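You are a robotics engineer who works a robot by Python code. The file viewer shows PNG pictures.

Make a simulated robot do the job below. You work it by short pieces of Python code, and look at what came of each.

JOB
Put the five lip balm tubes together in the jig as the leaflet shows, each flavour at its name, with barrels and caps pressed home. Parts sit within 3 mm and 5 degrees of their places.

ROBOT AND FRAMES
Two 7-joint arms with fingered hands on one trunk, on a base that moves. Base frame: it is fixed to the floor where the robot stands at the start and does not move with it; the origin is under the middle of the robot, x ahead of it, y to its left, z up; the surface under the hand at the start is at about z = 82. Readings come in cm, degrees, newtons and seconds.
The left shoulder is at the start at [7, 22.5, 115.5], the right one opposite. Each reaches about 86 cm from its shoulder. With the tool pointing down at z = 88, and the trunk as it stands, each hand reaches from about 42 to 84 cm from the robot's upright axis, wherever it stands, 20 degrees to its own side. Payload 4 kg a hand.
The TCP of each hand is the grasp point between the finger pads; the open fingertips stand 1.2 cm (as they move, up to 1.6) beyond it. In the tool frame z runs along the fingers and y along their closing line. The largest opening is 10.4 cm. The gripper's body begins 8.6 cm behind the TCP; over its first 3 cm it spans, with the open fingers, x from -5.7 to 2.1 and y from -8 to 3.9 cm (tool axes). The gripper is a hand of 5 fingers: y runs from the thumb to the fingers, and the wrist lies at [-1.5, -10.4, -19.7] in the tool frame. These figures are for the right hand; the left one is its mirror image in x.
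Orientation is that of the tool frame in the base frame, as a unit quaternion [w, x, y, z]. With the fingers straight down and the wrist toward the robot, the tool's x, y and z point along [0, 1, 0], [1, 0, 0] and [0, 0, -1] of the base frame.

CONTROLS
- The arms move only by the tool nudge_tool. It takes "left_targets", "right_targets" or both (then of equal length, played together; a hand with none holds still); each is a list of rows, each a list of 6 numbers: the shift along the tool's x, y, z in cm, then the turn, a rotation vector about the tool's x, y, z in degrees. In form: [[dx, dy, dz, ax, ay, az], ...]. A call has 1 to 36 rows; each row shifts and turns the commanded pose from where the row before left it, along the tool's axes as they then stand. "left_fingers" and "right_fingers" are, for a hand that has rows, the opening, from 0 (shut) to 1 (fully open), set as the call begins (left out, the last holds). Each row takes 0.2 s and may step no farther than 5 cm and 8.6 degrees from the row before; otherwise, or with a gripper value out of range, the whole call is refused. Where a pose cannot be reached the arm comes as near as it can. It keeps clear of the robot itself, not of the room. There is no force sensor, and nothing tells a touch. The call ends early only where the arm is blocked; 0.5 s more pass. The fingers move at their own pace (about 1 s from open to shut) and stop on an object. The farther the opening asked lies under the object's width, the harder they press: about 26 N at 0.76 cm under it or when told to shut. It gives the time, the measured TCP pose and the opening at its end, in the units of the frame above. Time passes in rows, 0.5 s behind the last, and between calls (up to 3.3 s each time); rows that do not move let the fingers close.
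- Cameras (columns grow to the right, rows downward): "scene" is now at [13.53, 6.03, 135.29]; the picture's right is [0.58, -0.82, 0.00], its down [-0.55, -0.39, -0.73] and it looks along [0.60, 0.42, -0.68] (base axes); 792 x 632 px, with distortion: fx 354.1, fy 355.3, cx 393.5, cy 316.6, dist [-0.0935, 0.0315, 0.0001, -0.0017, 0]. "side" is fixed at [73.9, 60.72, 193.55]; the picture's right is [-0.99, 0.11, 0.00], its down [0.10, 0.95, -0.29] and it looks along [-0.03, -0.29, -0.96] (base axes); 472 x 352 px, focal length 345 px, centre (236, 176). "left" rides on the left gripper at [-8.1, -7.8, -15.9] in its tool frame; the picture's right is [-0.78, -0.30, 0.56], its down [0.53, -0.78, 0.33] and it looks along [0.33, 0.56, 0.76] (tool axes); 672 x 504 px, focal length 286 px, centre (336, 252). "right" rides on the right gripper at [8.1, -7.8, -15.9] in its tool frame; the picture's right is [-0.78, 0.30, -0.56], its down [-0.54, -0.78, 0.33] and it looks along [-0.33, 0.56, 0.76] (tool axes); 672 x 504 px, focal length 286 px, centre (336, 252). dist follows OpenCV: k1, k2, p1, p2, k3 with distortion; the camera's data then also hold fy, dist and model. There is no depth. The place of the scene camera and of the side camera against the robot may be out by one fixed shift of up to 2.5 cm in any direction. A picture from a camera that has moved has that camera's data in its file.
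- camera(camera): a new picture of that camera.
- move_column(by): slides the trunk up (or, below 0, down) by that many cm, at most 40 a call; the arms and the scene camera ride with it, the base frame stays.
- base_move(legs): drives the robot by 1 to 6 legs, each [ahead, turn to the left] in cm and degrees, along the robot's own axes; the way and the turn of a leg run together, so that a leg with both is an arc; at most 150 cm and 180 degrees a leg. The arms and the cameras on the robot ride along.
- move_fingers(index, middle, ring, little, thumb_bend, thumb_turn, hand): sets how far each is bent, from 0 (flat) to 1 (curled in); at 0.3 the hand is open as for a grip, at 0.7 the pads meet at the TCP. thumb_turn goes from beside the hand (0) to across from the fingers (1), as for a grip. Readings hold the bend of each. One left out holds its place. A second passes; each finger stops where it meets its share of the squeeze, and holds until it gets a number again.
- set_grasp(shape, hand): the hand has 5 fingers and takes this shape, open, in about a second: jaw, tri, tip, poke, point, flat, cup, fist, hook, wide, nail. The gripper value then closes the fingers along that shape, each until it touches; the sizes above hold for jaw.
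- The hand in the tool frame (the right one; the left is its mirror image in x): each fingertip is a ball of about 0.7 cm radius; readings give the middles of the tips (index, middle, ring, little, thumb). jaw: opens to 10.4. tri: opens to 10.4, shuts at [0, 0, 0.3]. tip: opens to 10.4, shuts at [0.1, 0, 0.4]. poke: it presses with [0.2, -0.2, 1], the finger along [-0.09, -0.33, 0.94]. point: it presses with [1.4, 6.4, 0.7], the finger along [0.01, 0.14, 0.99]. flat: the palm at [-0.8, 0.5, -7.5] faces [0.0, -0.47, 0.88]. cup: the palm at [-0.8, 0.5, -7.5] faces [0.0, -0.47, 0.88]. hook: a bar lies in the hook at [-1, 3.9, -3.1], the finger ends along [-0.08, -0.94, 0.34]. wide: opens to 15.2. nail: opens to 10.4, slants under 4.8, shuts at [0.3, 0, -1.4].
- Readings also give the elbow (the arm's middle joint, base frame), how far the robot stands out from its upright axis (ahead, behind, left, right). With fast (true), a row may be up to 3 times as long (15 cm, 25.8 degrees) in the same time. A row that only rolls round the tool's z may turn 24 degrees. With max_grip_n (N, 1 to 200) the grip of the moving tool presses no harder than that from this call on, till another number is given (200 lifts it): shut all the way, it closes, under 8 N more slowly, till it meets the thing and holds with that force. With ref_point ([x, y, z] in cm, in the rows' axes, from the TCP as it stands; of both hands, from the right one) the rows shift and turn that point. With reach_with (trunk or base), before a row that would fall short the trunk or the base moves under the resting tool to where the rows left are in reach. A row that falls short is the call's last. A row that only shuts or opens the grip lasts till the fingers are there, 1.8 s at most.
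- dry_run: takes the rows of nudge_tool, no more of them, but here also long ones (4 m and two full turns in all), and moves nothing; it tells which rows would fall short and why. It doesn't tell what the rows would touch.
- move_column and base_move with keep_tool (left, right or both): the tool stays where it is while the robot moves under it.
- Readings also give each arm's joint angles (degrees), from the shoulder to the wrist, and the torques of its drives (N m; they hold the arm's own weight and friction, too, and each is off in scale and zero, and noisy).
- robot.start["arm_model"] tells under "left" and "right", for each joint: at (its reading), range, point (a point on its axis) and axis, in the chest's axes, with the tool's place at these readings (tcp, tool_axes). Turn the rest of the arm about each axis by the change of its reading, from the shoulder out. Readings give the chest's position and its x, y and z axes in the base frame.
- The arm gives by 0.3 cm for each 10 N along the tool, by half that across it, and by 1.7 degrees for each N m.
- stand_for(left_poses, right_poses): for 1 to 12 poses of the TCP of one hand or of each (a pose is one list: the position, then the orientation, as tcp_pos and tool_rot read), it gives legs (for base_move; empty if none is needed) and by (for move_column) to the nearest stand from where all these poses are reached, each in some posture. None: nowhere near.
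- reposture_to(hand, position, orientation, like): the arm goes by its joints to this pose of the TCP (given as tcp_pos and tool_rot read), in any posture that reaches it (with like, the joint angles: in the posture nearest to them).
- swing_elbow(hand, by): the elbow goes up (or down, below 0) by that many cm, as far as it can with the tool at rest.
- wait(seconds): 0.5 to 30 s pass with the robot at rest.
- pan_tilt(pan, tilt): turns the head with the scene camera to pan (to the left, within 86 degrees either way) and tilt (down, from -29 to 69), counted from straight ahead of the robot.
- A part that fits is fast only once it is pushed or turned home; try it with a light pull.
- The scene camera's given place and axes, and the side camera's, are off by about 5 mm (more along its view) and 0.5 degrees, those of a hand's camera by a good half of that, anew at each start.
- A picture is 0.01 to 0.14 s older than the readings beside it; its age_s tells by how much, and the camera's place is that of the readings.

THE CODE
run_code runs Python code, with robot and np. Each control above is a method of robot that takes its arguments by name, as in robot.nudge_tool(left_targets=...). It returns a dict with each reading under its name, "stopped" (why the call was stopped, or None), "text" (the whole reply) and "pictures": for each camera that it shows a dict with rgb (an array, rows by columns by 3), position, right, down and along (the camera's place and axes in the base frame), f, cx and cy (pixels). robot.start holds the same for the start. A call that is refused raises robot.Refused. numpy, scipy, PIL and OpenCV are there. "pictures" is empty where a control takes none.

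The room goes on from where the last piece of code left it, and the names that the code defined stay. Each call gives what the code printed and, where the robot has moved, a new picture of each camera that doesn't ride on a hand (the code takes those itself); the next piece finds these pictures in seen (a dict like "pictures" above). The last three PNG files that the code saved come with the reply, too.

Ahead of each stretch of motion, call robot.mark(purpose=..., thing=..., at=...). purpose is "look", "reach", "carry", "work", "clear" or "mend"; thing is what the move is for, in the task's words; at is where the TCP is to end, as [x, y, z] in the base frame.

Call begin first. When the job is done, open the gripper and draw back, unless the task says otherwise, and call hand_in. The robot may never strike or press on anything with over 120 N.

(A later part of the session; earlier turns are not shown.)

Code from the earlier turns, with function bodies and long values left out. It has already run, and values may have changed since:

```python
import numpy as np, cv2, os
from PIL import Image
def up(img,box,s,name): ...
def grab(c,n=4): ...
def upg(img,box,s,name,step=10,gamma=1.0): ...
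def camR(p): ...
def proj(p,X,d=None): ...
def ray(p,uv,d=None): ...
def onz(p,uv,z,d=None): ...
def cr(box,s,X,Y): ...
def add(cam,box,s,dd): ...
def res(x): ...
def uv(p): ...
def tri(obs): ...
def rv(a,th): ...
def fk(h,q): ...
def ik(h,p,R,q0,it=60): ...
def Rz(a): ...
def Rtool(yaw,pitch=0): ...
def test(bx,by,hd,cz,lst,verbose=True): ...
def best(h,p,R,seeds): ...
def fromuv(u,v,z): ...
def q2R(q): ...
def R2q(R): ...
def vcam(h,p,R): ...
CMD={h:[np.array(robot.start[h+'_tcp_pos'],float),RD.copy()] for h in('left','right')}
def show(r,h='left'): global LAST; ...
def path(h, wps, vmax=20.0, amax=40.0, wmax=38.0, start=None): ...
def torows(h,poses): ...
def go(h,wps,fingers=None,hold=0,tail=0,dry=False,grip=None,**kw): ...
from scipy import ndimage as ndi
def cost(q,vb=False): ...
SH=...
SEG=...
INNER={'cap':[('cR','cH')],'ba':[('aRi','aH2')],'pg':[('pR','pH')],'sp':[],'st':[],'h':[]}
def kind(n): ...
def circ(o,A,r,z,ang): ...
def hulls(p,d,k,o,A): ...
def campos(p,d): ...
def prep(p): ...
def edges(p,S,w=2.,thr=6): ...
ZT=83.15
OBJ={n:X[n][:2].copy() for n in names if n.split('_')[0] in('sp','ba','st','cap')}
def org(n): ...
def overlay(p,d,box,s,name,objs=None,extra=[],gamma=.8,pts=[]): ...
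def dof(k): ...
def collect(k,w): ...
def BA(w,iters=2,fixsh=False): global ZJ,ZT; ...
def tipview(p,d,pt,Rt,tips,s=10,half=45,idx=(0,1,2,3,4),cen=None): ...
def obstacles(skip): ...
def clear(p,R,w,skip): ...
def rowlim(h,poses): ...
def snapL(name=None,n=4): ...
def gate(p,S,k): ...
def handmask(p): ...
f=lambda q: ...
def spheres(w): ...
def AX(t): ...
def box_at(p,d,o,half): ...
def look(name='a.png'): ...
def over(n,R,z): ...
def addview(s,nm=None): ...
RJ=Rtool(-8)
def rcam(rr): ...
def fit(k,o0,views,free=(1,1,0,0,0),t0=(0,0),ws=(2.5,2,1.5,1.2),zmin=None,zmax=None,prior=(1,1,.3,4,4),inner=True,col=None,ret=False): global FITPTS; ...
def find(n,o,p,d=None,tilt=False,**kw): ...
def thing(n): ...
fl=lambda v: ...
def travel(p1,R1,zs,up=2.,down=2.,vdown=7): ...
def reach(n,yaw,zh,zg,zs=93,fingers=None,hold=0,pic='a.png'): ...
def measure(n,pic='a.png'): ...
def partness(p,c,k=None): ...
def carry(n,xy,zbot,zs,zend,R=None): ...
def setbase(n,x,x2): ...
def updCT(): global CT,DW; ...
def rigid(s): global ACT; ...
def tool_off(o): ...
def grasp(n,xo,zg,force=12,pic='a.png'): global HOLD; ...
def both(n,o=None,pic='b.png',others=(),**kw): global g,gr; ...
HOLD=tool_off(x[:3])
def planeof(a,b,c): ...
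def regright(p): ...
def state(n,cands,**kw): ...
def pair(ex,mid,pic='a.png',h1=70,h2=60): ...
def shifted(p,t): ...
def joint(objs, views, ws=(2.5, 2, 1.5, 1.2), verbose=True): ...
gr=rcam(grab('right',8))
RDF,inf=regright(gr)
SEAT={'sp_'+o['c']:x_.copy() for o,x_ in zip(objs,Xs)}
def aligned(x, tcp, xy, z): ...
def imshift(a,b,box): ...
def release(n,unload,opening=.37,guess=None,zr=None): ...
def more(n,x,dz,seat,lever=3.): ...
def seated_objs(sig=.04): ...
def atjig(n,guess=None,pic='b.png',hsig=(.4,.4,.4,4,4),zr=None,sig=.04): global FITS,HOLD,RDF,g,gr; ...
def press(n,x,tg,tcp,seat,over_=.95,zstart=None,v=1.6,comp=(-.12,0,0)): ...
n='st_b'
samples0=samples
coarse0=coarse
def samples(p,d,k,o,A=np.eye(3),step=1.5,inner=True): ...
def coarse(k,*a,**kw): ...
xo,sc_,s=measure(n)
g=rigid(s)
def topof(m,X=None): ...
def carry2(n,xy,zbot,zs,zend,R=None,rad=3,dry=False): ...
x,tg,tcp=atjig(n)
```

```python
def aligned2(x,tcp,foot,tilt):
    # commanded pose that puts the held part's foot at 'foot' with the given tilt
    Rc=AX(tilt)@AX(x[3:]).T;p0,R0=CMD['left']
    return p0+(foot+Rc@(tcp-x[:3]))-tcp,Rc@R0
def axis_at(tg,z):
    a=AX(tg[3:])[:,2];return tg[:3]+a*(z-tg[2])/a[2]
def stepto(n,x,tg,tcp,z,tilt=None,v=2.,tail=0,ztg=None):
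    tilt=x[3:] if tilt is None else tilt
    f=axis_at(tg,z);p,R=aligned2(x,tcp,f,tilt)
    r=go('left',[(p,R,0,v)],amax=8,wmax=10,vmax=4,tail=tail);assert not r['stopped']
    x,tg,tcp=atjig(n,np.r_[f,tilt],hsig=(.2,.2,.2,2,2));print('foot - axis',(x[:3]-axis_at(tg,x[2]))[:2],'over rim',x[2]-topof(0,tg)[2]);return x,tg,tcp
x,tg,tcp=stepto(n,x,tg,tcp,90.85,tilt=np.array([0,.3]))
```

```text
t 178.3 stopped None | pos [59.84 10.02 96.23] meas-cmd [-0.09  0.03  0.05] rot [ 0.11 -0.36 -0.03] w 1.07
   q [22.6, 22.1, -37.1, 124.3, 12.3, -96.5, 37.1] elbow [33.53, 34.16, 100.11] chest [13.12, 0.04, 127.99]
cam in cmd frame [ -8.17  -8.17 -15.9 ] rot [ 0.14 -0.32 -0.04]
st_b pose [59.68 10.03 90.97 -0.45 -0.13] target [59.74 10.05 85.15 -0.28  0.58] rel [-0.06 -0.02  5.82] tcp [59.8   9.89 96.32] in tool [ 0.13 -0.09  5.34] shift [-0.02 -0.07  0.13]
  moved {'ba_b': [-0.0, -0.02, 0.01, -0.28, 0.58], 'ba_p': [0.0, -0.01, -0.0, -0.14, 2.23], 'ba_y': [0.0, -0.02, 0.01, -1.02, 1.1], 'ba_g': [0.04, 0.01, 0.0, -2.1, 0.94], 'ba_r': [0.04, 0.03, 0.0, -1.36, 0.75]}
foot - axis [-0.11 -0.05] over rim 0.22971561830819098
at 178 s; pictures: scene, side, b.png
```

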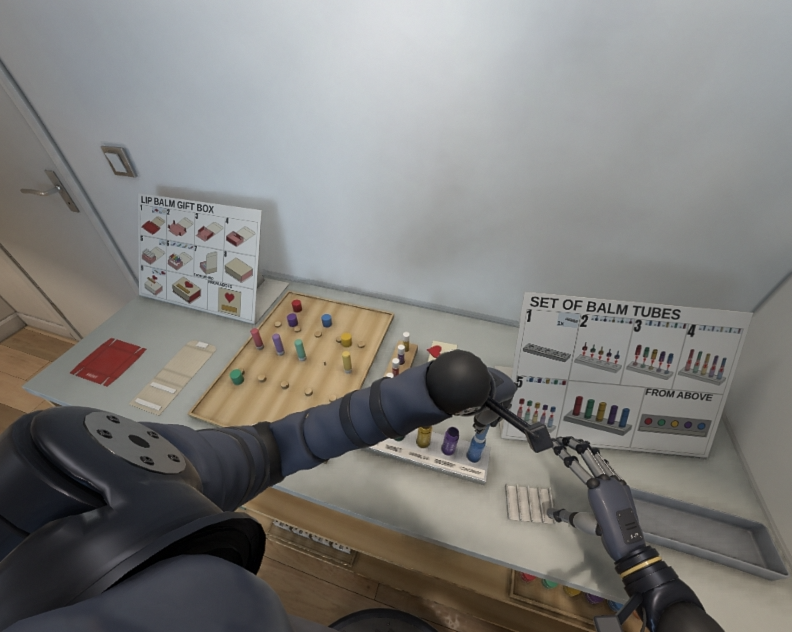

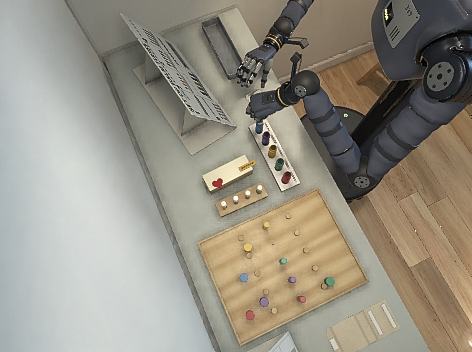

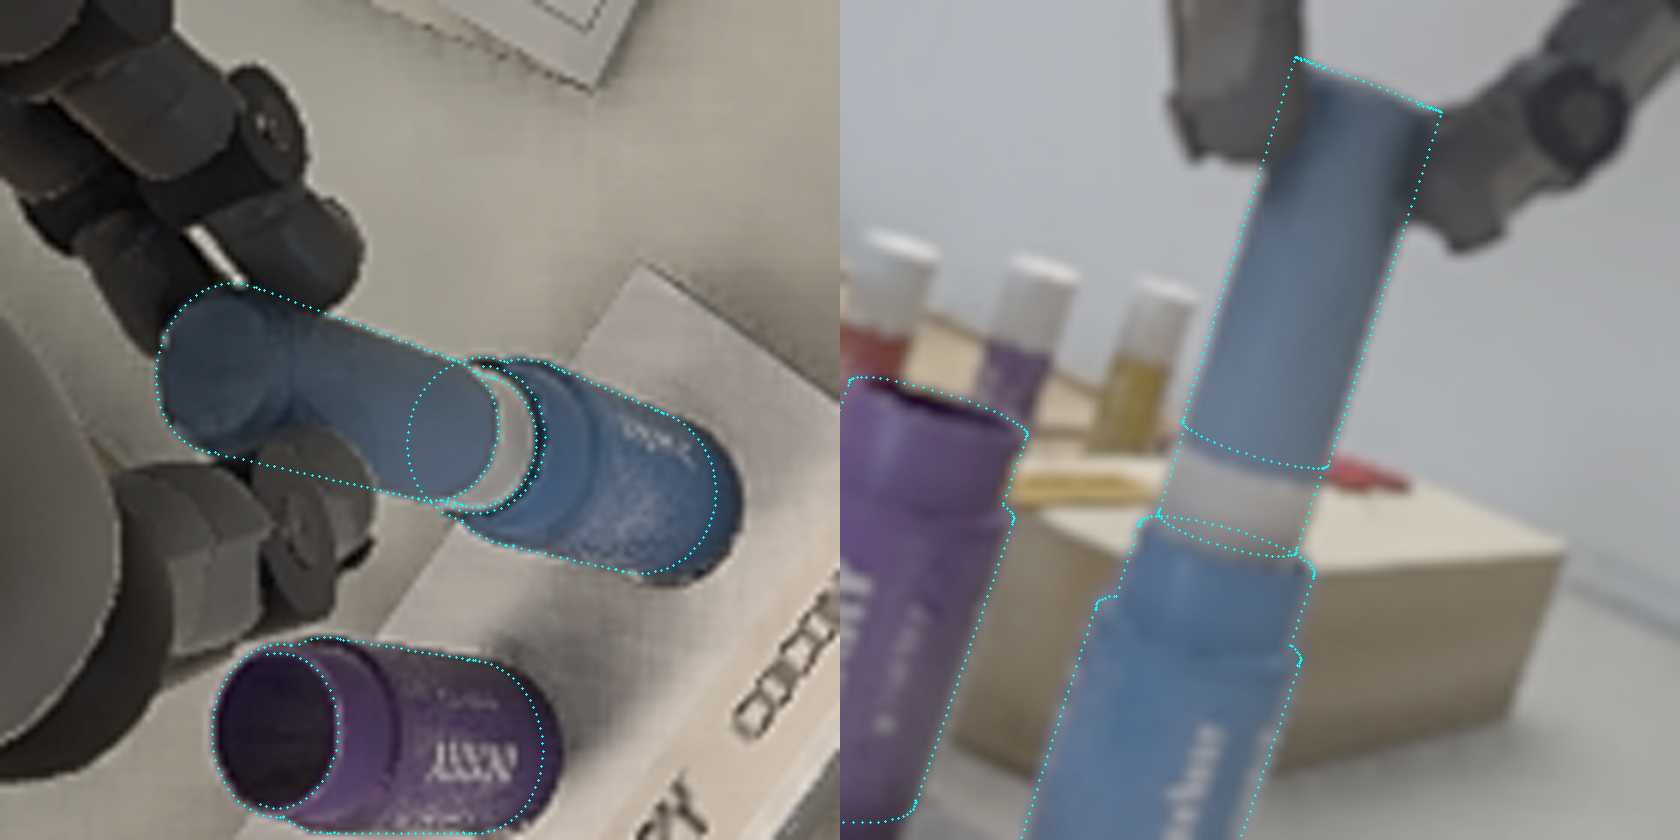

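```python
x,tg,tcp=atjig(n,np.r_[59.78,10.08,90.75,0,0],hsig=(.2,.2,.2,2,2));print('foot - axis',(x[:3]-axis_at(tg,x[2]))[:2],'over rim',x[2]-topof(0,tg)[2])
mid=topof(0,tg)
Image.fromarray(np.hstack([upg(g['rgb'],box_at(g,None,mid,35),12,'c.png'),upg(gr['rgb'],box_at(gr,RDF,mid,35),12,'c.png',gamma=.7)])).save('c.png')
```

```text
cam in cmd frame [ -8.17  -8.17 -15.9 ] rot [ 0.14 -0.32 -0.04]
st_b pose [59.75 10.12 90.71 -0.81  0.26] target [59.75 10.07 85.15 -0.02  0.32] rel [0.01 0.05 5.55] tcp [59.81  9.91 96.25] in tool [ 0.2  -0.03  5.55] shift [-0.02 -0.05  0.07]
  moved {'ba_b': [0.0, -0.0, 0.01, -0.02, 0.32], 'ba_p': [-0.0, -0.02, -0.0, -0.08, 2.08], 'ba_y': [-0.01, -0.03, 0.01, -0.78, 1.08], 'ba_g': [0.03, -0.0, 0.01, -1.85, 0.91], 'ba_r': [0.04, 0.03, 0.0, -1.5, 0.81]}
foot - axis [-0.03  0.05] over rim -0.03819646153891654
at 178 s; pictures: b.png, c.png
```

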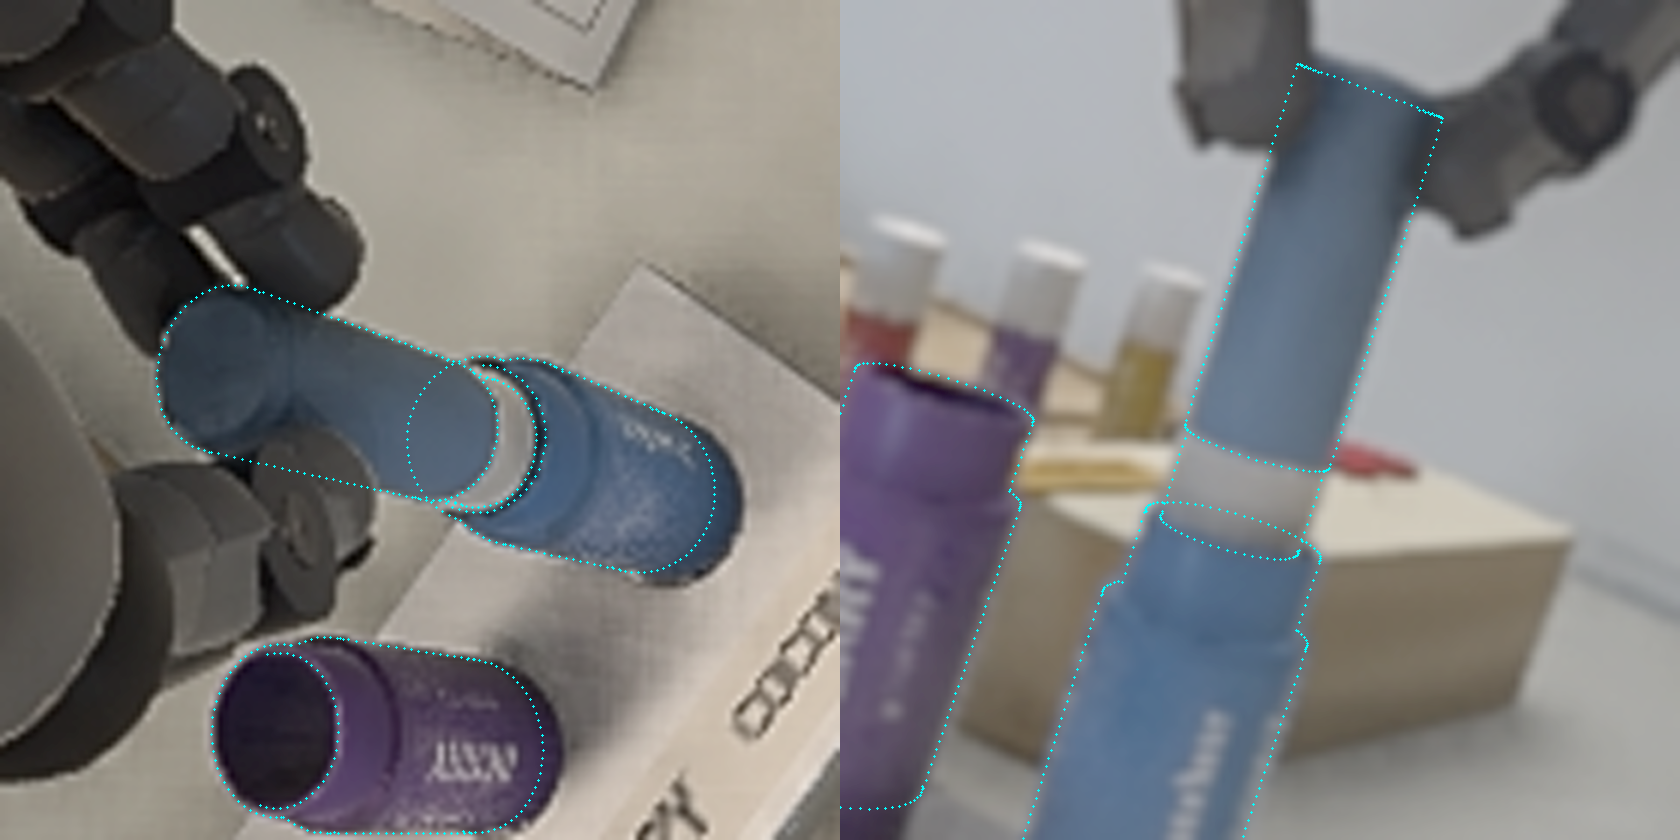

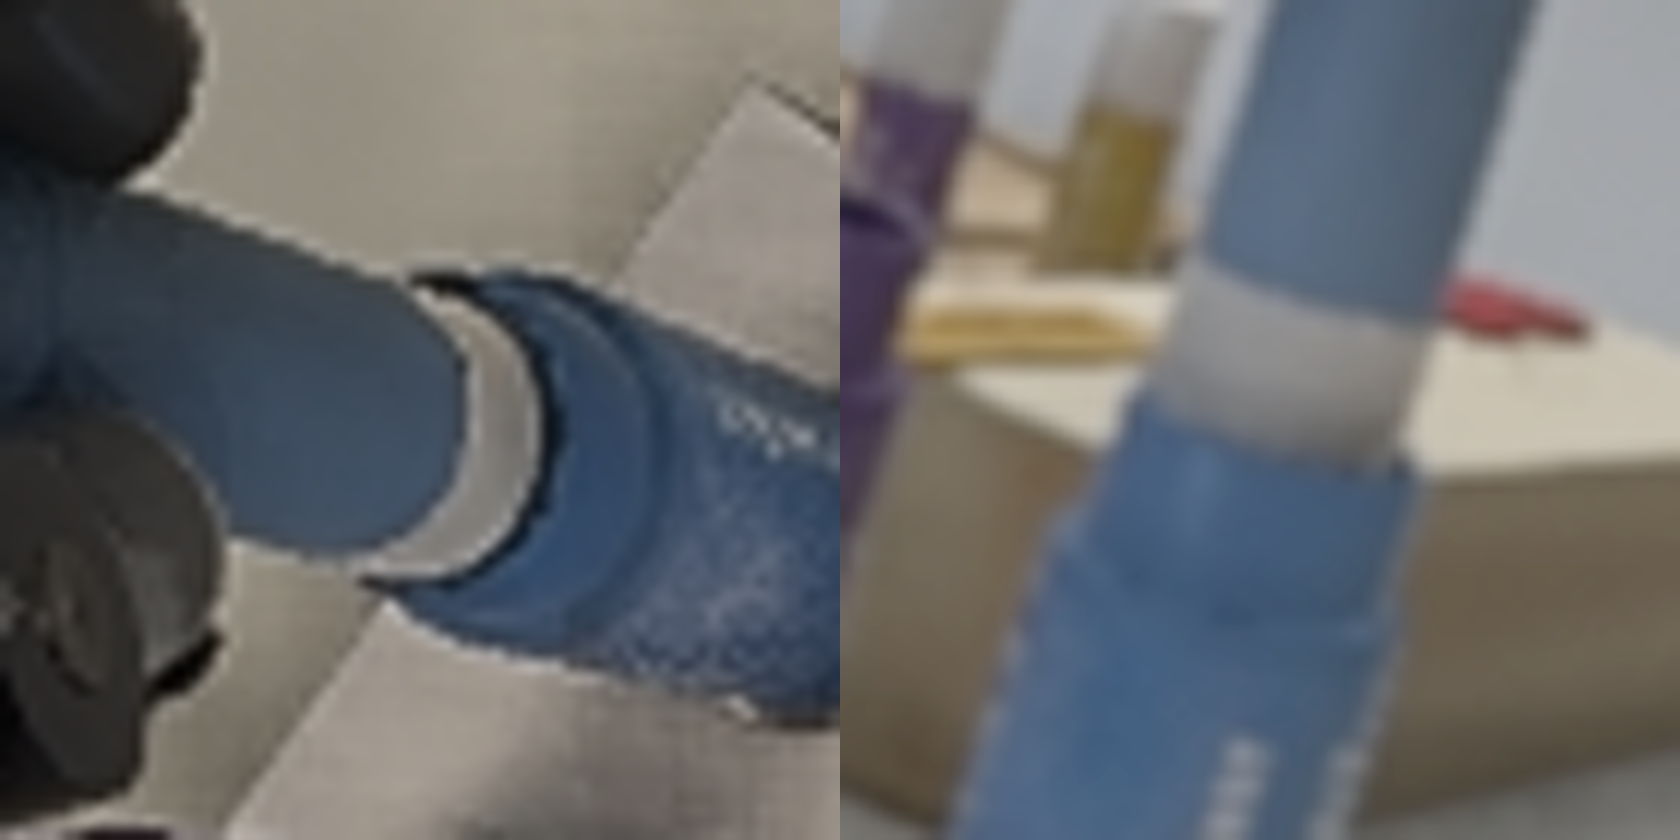

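```python
def slide(n,x,tg,tcp,z,v=3.):
    f1=axis_at(tg,x[2]-.5);p1,_=aligned2(x,tcp,f1,x[3:]);p2,R=aligned2(x,tcp,axis_at(tg,z),tg[3:])
    r=go('left',[(p1,None,.1,1.5),(p2,R,0,v)],amax=8,wmax=10,vmax=5);assert not r['stopped']
    zt=x[2]+(r['left_tcp_pos'][2]-tcp[2])
    gs=np.r_[axis_at(tg,z),tg[3:]]
    x,tg,tcp=atjig(n,gs,hsig=(.1,.1,.3,1.5,1.5),zr=(max(1.1,90.9-z),9));print('foot - axis',(x[:3]-axis_at(tg,x[2]))[:2],'over rim',x[2]-topof(0,tg)[2]);return x,tg,tcp
x,tg,tcp=slide(n,x,tg,tcp,87.5)
```

```text
t 180.3 stopped None | pos [59.83  9.82 93.2 ] meas-cmd [-0.12 -0.05  0.23] rot [-0.17 -0.14 -0.12] w 0.92
   q [20.0, 22.4, -38.6, 121.3, 10.0, -91.7, 37.3] elbow [32.06, 34.07, 99.06] chest [13.11, 0.05, 127.99]
cam in cmd frame [ -8.17  -7.97 -16.31] rot [-0.23  0.02 -0.06]
st_b pose [59.74 10.04 87.86  1.68  0.05] target [59.72 10.12 85.15 -0.06  0.48] rel [ 0.02 -0.08  2.71] tcp [59.86  9.7  93.26] in tool [ 0.29 -0.07  5.4 ] shift [-0.05 -0.04  0.1 ]
  moved {'ba_b': [-0.02, 0.05, 0.01, -0.06, 0.48], 'ba_p': [0.01, -0.0, -0.01, -0.34, 2.08], 'ba_y': [0.01, -0.03, 0.01, -1.43, 1.13], 'ba_g': [0.04, 0.0, 0.01, -2.21, 1.07], 'ba_r': [0.02, -0.0, -0.0, -0.46, 0.74]}
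foot - axis [-0.   -0.08] over rim -2.877647601847727
at 180 s; pictures: scene, side, b.png
```

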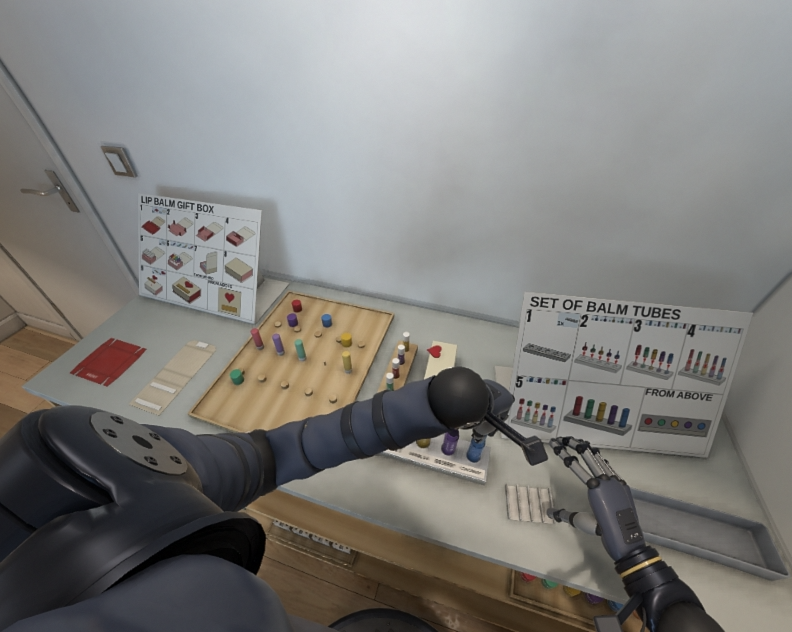

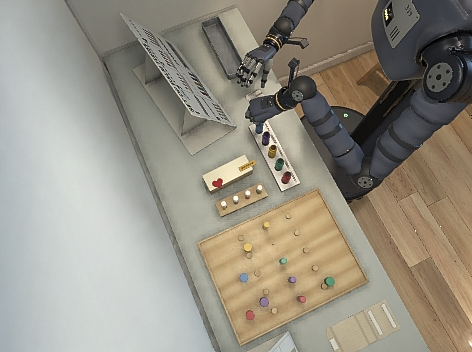

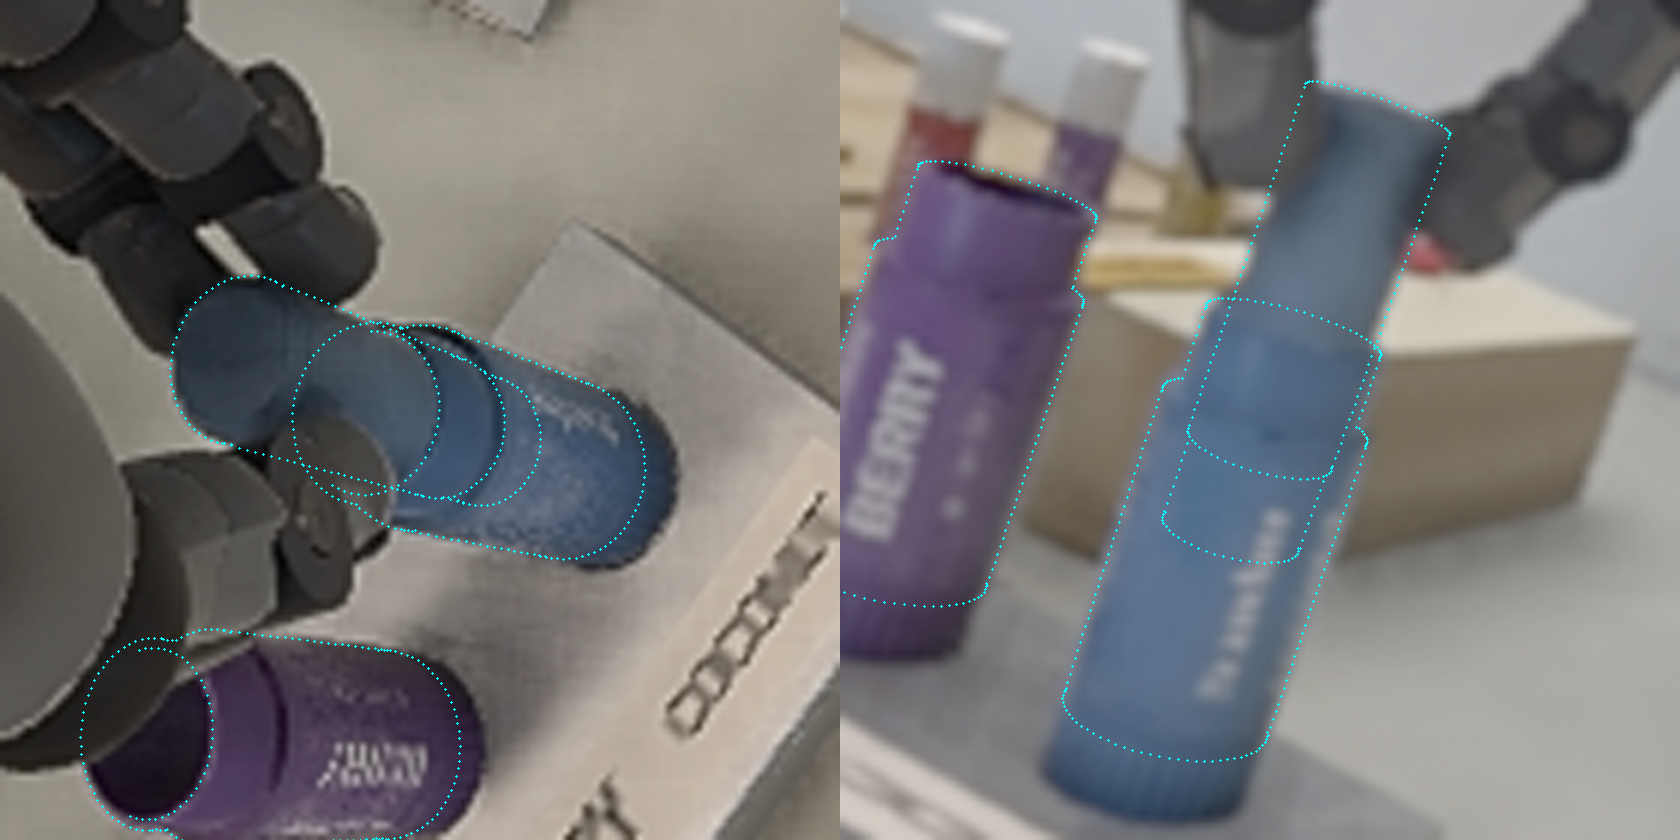

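```python
p=CMD['left'][0]+[0,.1,-1.4]
r=go('left',[(p,None,0,3)],amax=10)
robot.mark(purpose='clear',thing=thing(n),at=fl(p+[0,0,3]))
r=go('left',[],fingers=.37,hold=1)
x,tg,tcp=atjig(n,np.r_[axis_at(tg,85.5),tg[3:]],hsig=(.05,.05,.5,.5,.5),zr=(5.3,9))
mid=topof(0,tg)
Image.fromarray(np.hstack([upg(g['rgb'],box_at(g,None,mid,35),12,'c.png'),upg(gr['rgb'],box_at(gr,RDF,mid,35),12,'c.png',gamma=.7)])).save('c.png')
```

```text
t 181.4 stopped None | pos [59.78  9.91 91.87] meas-cmd [-0.17 -0.06  0.3 ] rot [-0.17 -0.14 -0.12] w 0.91
   q [18.6, 22.8, -39.0, 120.0, 9.0, -89.1, 37.4] elbow [31.33, 34.26, 99.2] chest [13.11, 0.05, 127.99]
t 183.1 stopped None | pos [59.77  9.91 91.89] meas-cmd [-0.18 -0.06  0.32] rot [-0.17 -0.14 -0.12] w 3.6
   q [18.6, 22.8, -39.0, 120.1, 9.0, -89.1, 37.4] elbow [31.33, 34.26, 99.2] chest [13.11, 0.05, 127.99]
cam in cmd frame [ -8.09  -8.   -16.13] rot [-0.19 -0.08 -0.01]
st_b pose [59.68 10.09 85.78  0.32 -0.03] target [59.73 10.13 85.15 -0.52  0.69] rel [-0.05 -0.05  0.62] tcp [59.86  9.8  91.83] in tool [ 0.22 -0.12  6.06] shift [-0.05 -0.11  0.17]
  moved {'ba_b': [-0.01, 0.06, 0.01, -0.52, 0.69], 'ba_p': [0.03, 0.0, -0.01, -0.38, 1.94], 'ba_y': [0.02, -0.01, 0.0, -1.69, 1.24], 'ba_g': [0.04, 0.01, 0.01, -2.53, 1.13], 'ba_r': [0.03, -0.0, 0.0, -0.55, 0.6]}
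at 183 s; pictures: scene, side, b.png, c.png
```

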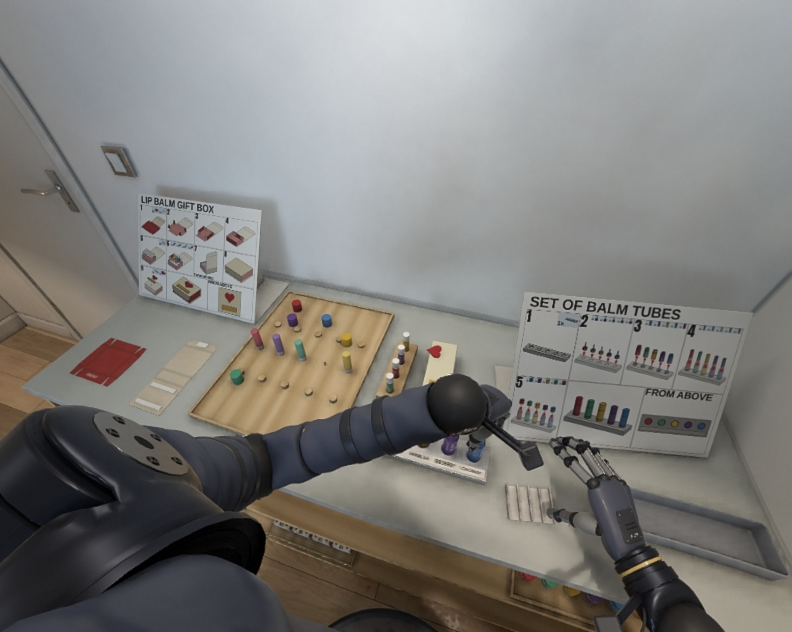

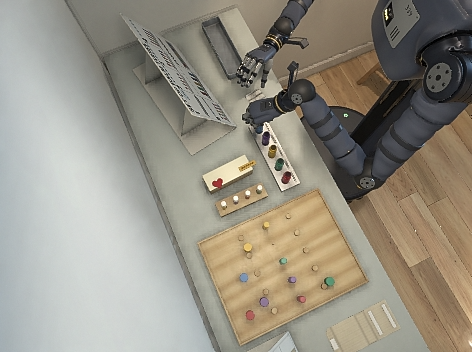

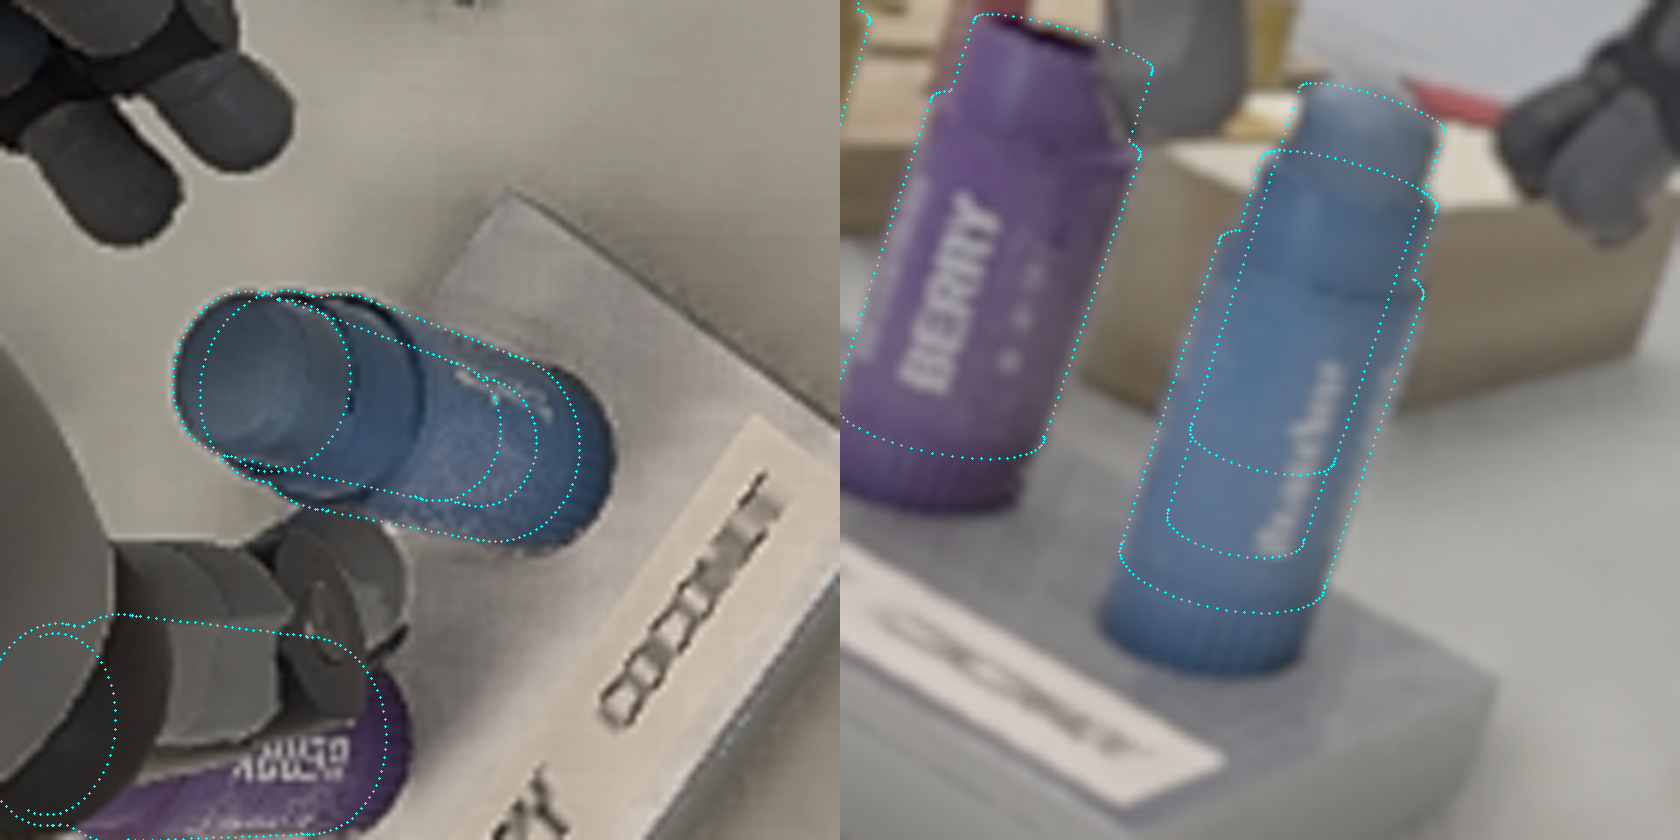

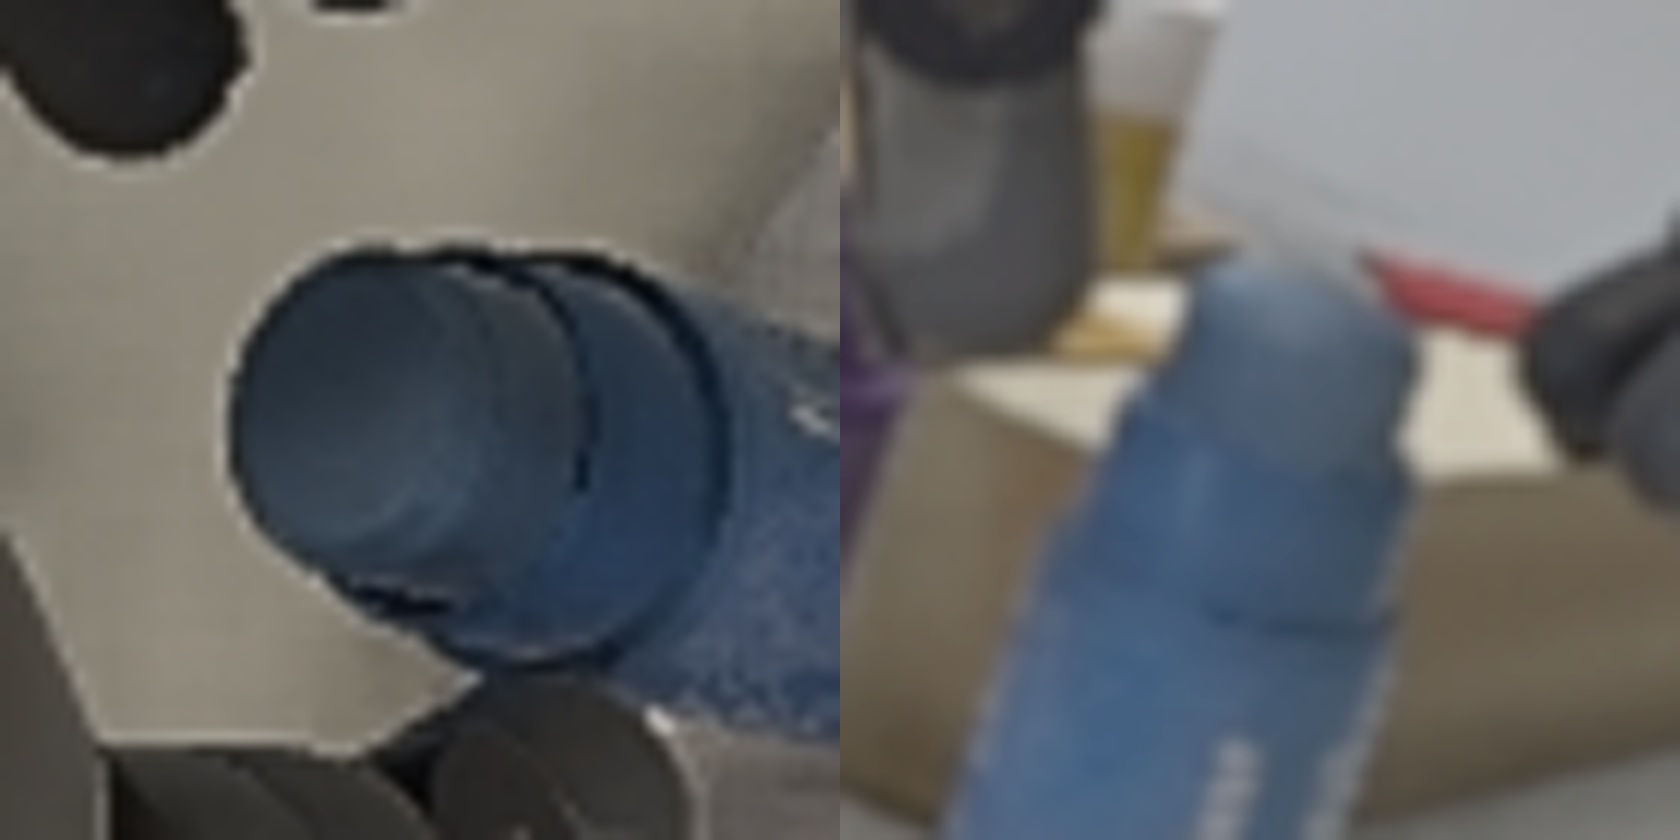

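```python
SEAT[n]=np.r_[axis_at(tg,85.55),tg[3:]]
def zfix(x,c):
    Pn=partness(gr,c);best=[]
    for dz in np.arange(-.6,.61,.03):
        S,_=samples0(gr,RDF,'sb',x[:3]+[0,0,dz],AX(x[3:]),1.,False);S=[a for a in S if a[1]=='sH' and a[2]=='sH']
        q=np.array([a[5] for a in S]);nn=np.array([a[6] for a in S]);k=len(q)//4;o=np.argsort(q[:,0])[k:-k];q=q[o];nn=nn[o]
        F=gr['rgb'].astype(float);sa=(F.max(2)-F.min(2))/(F.max(2)+1)
        sm=lambda im,z:ndi.map_coordinates(im,[z[:,1],z[:,0]],order=1)
        best.append(((sm(sa,q-1.5*nn)-sm(sa,q+1.5*nn)).mean(),dz))
    return max(best)
def atst(n,guess=None,hsig=(.3,.3,.3,3,3)):
    x,tg,tcp=atjig(n,guess,hsig=hsig,zr=(1.1,5.8));sc,dz=zfix(x,n[-1]);print('zfix',round(sc,2),round(dz,2))
    if abs(dz)>.08:x,tg,tcp=atjig(n,x+[0,0,dz,0,0],hsig=(.2,.2,.06,2,2),zr=(1.1,5.8))
    print('foot - axis',(x[:3]-axis_at(tg,x[2]))[:2],'over rim',round(x[2]-topof(0,tg)[2],2))
    mid=topof(0,tg)
    Image.fromarray(np.hstack([upg(g['rgb'],box_at(g,None,mid,35),8,'c.png'),upg(gr['rgb'],box_at(gr,RDF,mid,35),8,'c.png',gamma=.7)])).save('c.png')
    return x,tg,tcp
n='st_p'
xo,sc_,s=reach(n,-8,91.2,ZT+5.35,zs=94.5)
```

```text
t 187.3 stopped None | pos [56.26 60.91 91.48] meas-cmd [-0.14  0.03  0.28] rot [-0.01 -0.16 -0.19] w 3.6
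   q [-17.3, 62.2, 21.8, 79.8, 83.2, -55.3, -33.9] elbow [17.38, 52.06, 113.55] chest [13.1, 0.07, 127.99]
cam in cmd frame [ -8.08  -8.1  -16.11] rot [-0.07 -0.11 -0.08]
st_p found [56.47 60.82 83.09] shift [ 0.1 -0.1] [(145, 0.1)] 0.81 tool [-0.    0.15  8.2 ]
at 187 s; pictures: scene, side, a.png
```

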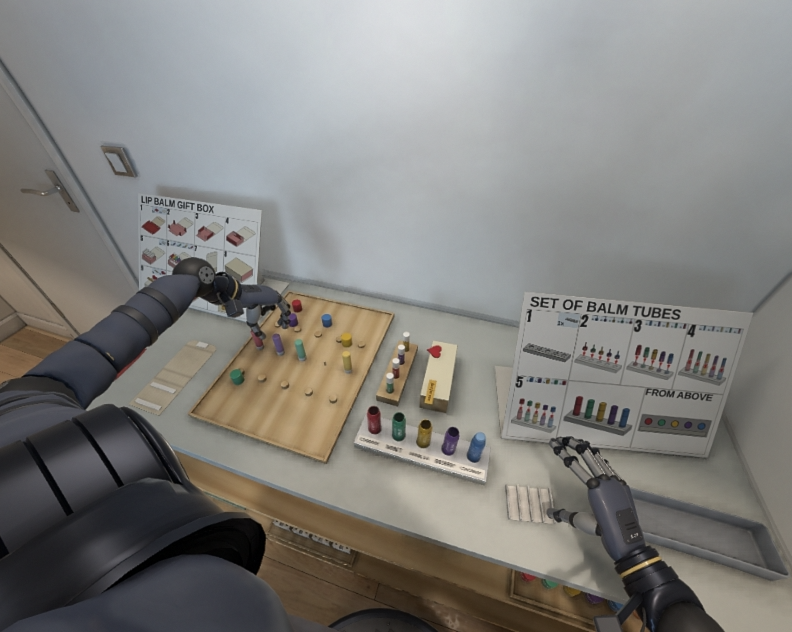

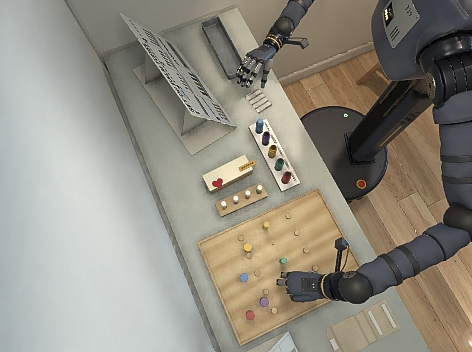

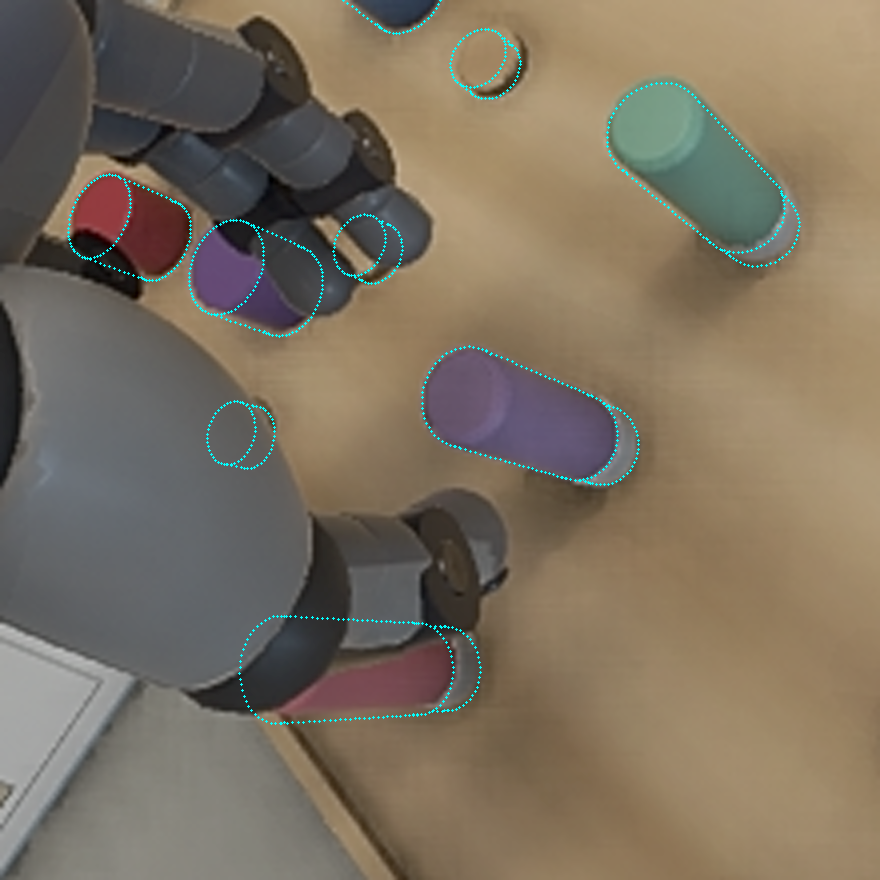

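```python
def getstick(n,xo):
    global HOLD
    xt,sc_,w=grasp(n,xo,ZT+5.3,force=6)
    assert .7<w<1.8 and np.abs(xt[3:]).max()<4,(w,xt)
    HOLD=tool_off(xt[:3])*[1,1,0]+[0,0,5.5];print('foot in tool',HOLD)
    carry2(n,topof('ba_'+n[-1])[:2],91.15,97.9,86.3)
    return atst(n)
x,tg,tcp=getstick(n,xo)
```

```text
t 188.7 stopped None | pos [56.49 60.91 88.64] meas-cmd [-0.09  0.1   0.25] rot [-0.1  -0.24 -0.19] w 3.6
   q [-14.0, 60.0, 17.7, 76.4, 82.8, -53.3, -36.8] elbow [17.95, 51.41, 111.92] chest [13.11, 0.08, 127.99]
t 190.0 stopped None | pos [56.36 60.9  88.58] meas-cmd [-0.22  0.09  0.19] rot [-0.1  -0.24 -0.19] w 1.19
   q [-14.2, 59.9, 17.9, 76.6, 82.8, -53.3, -36.8] elbow [18.26, 51.05, 112.12] chest [13.11, 0.09, 127.98]
cam in cmd frame [ -8.06  -8.15 -16.11] rot [-0.26 -0.2  -0.06]
st_p held [ 0.19 -0.04  5.39] tilt [-0.63 -0.09] [(144, 0.14)] 0.67 tips [[-0.88, 1.09, 0.35], [0.93, 1.29, 0.33], [-0.09, -1.51, 0.17]]
foot in tool [ 0.15 -0.03  5.5 ]
t 194.2 stopped None | pos [58.1  14.48 96.76] meas-cmd [-0.09 -0.05  0.11] rot [ 0.    0.   -0.03] w 1.03
   q [21.4, 34.1, -36.3, 130.4, 19.5, -92.7, 41.6] elbow [31.82, 39.99, 102.54] chest [13.11, 0.07, 128.02]
cam in cmd frame [ -8.21  -8.13 -16.09] rot [ 0.   -0.11 -0.02]
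st_p pose [57.93 14.7  91.18  0.01  1.78] target [58.02 14.69 85.22 -0.06  1.94] rel [-0.08  0.01  5.96] tcp [57.99 14.39 96.8 ] in tool [ 0.3  -0.11  5.62] shift [-0.08 -0.05  0.06]
  moved {'ba_b': [-0.04, 0.0, 0.01, -0.15, 0.32], 'ba_p': [0.02, -0.01, 0.01, -0.06, 1.94], 'ba_y': [-0.0, 0.01, -0.0, -0.28, 0.96], 'ba_g': [0.02, -0.02, 0.0, -1.88, 1.07], 'ba_r': [0.05, 0.03, 0.0, -1.87, 0.7]}
zfix 0.22 0.06
foot - axis [-0.29  0.  ] over rim 0.37
at 194 s; pictures: scene, side, a.png, b.png, c.png
```

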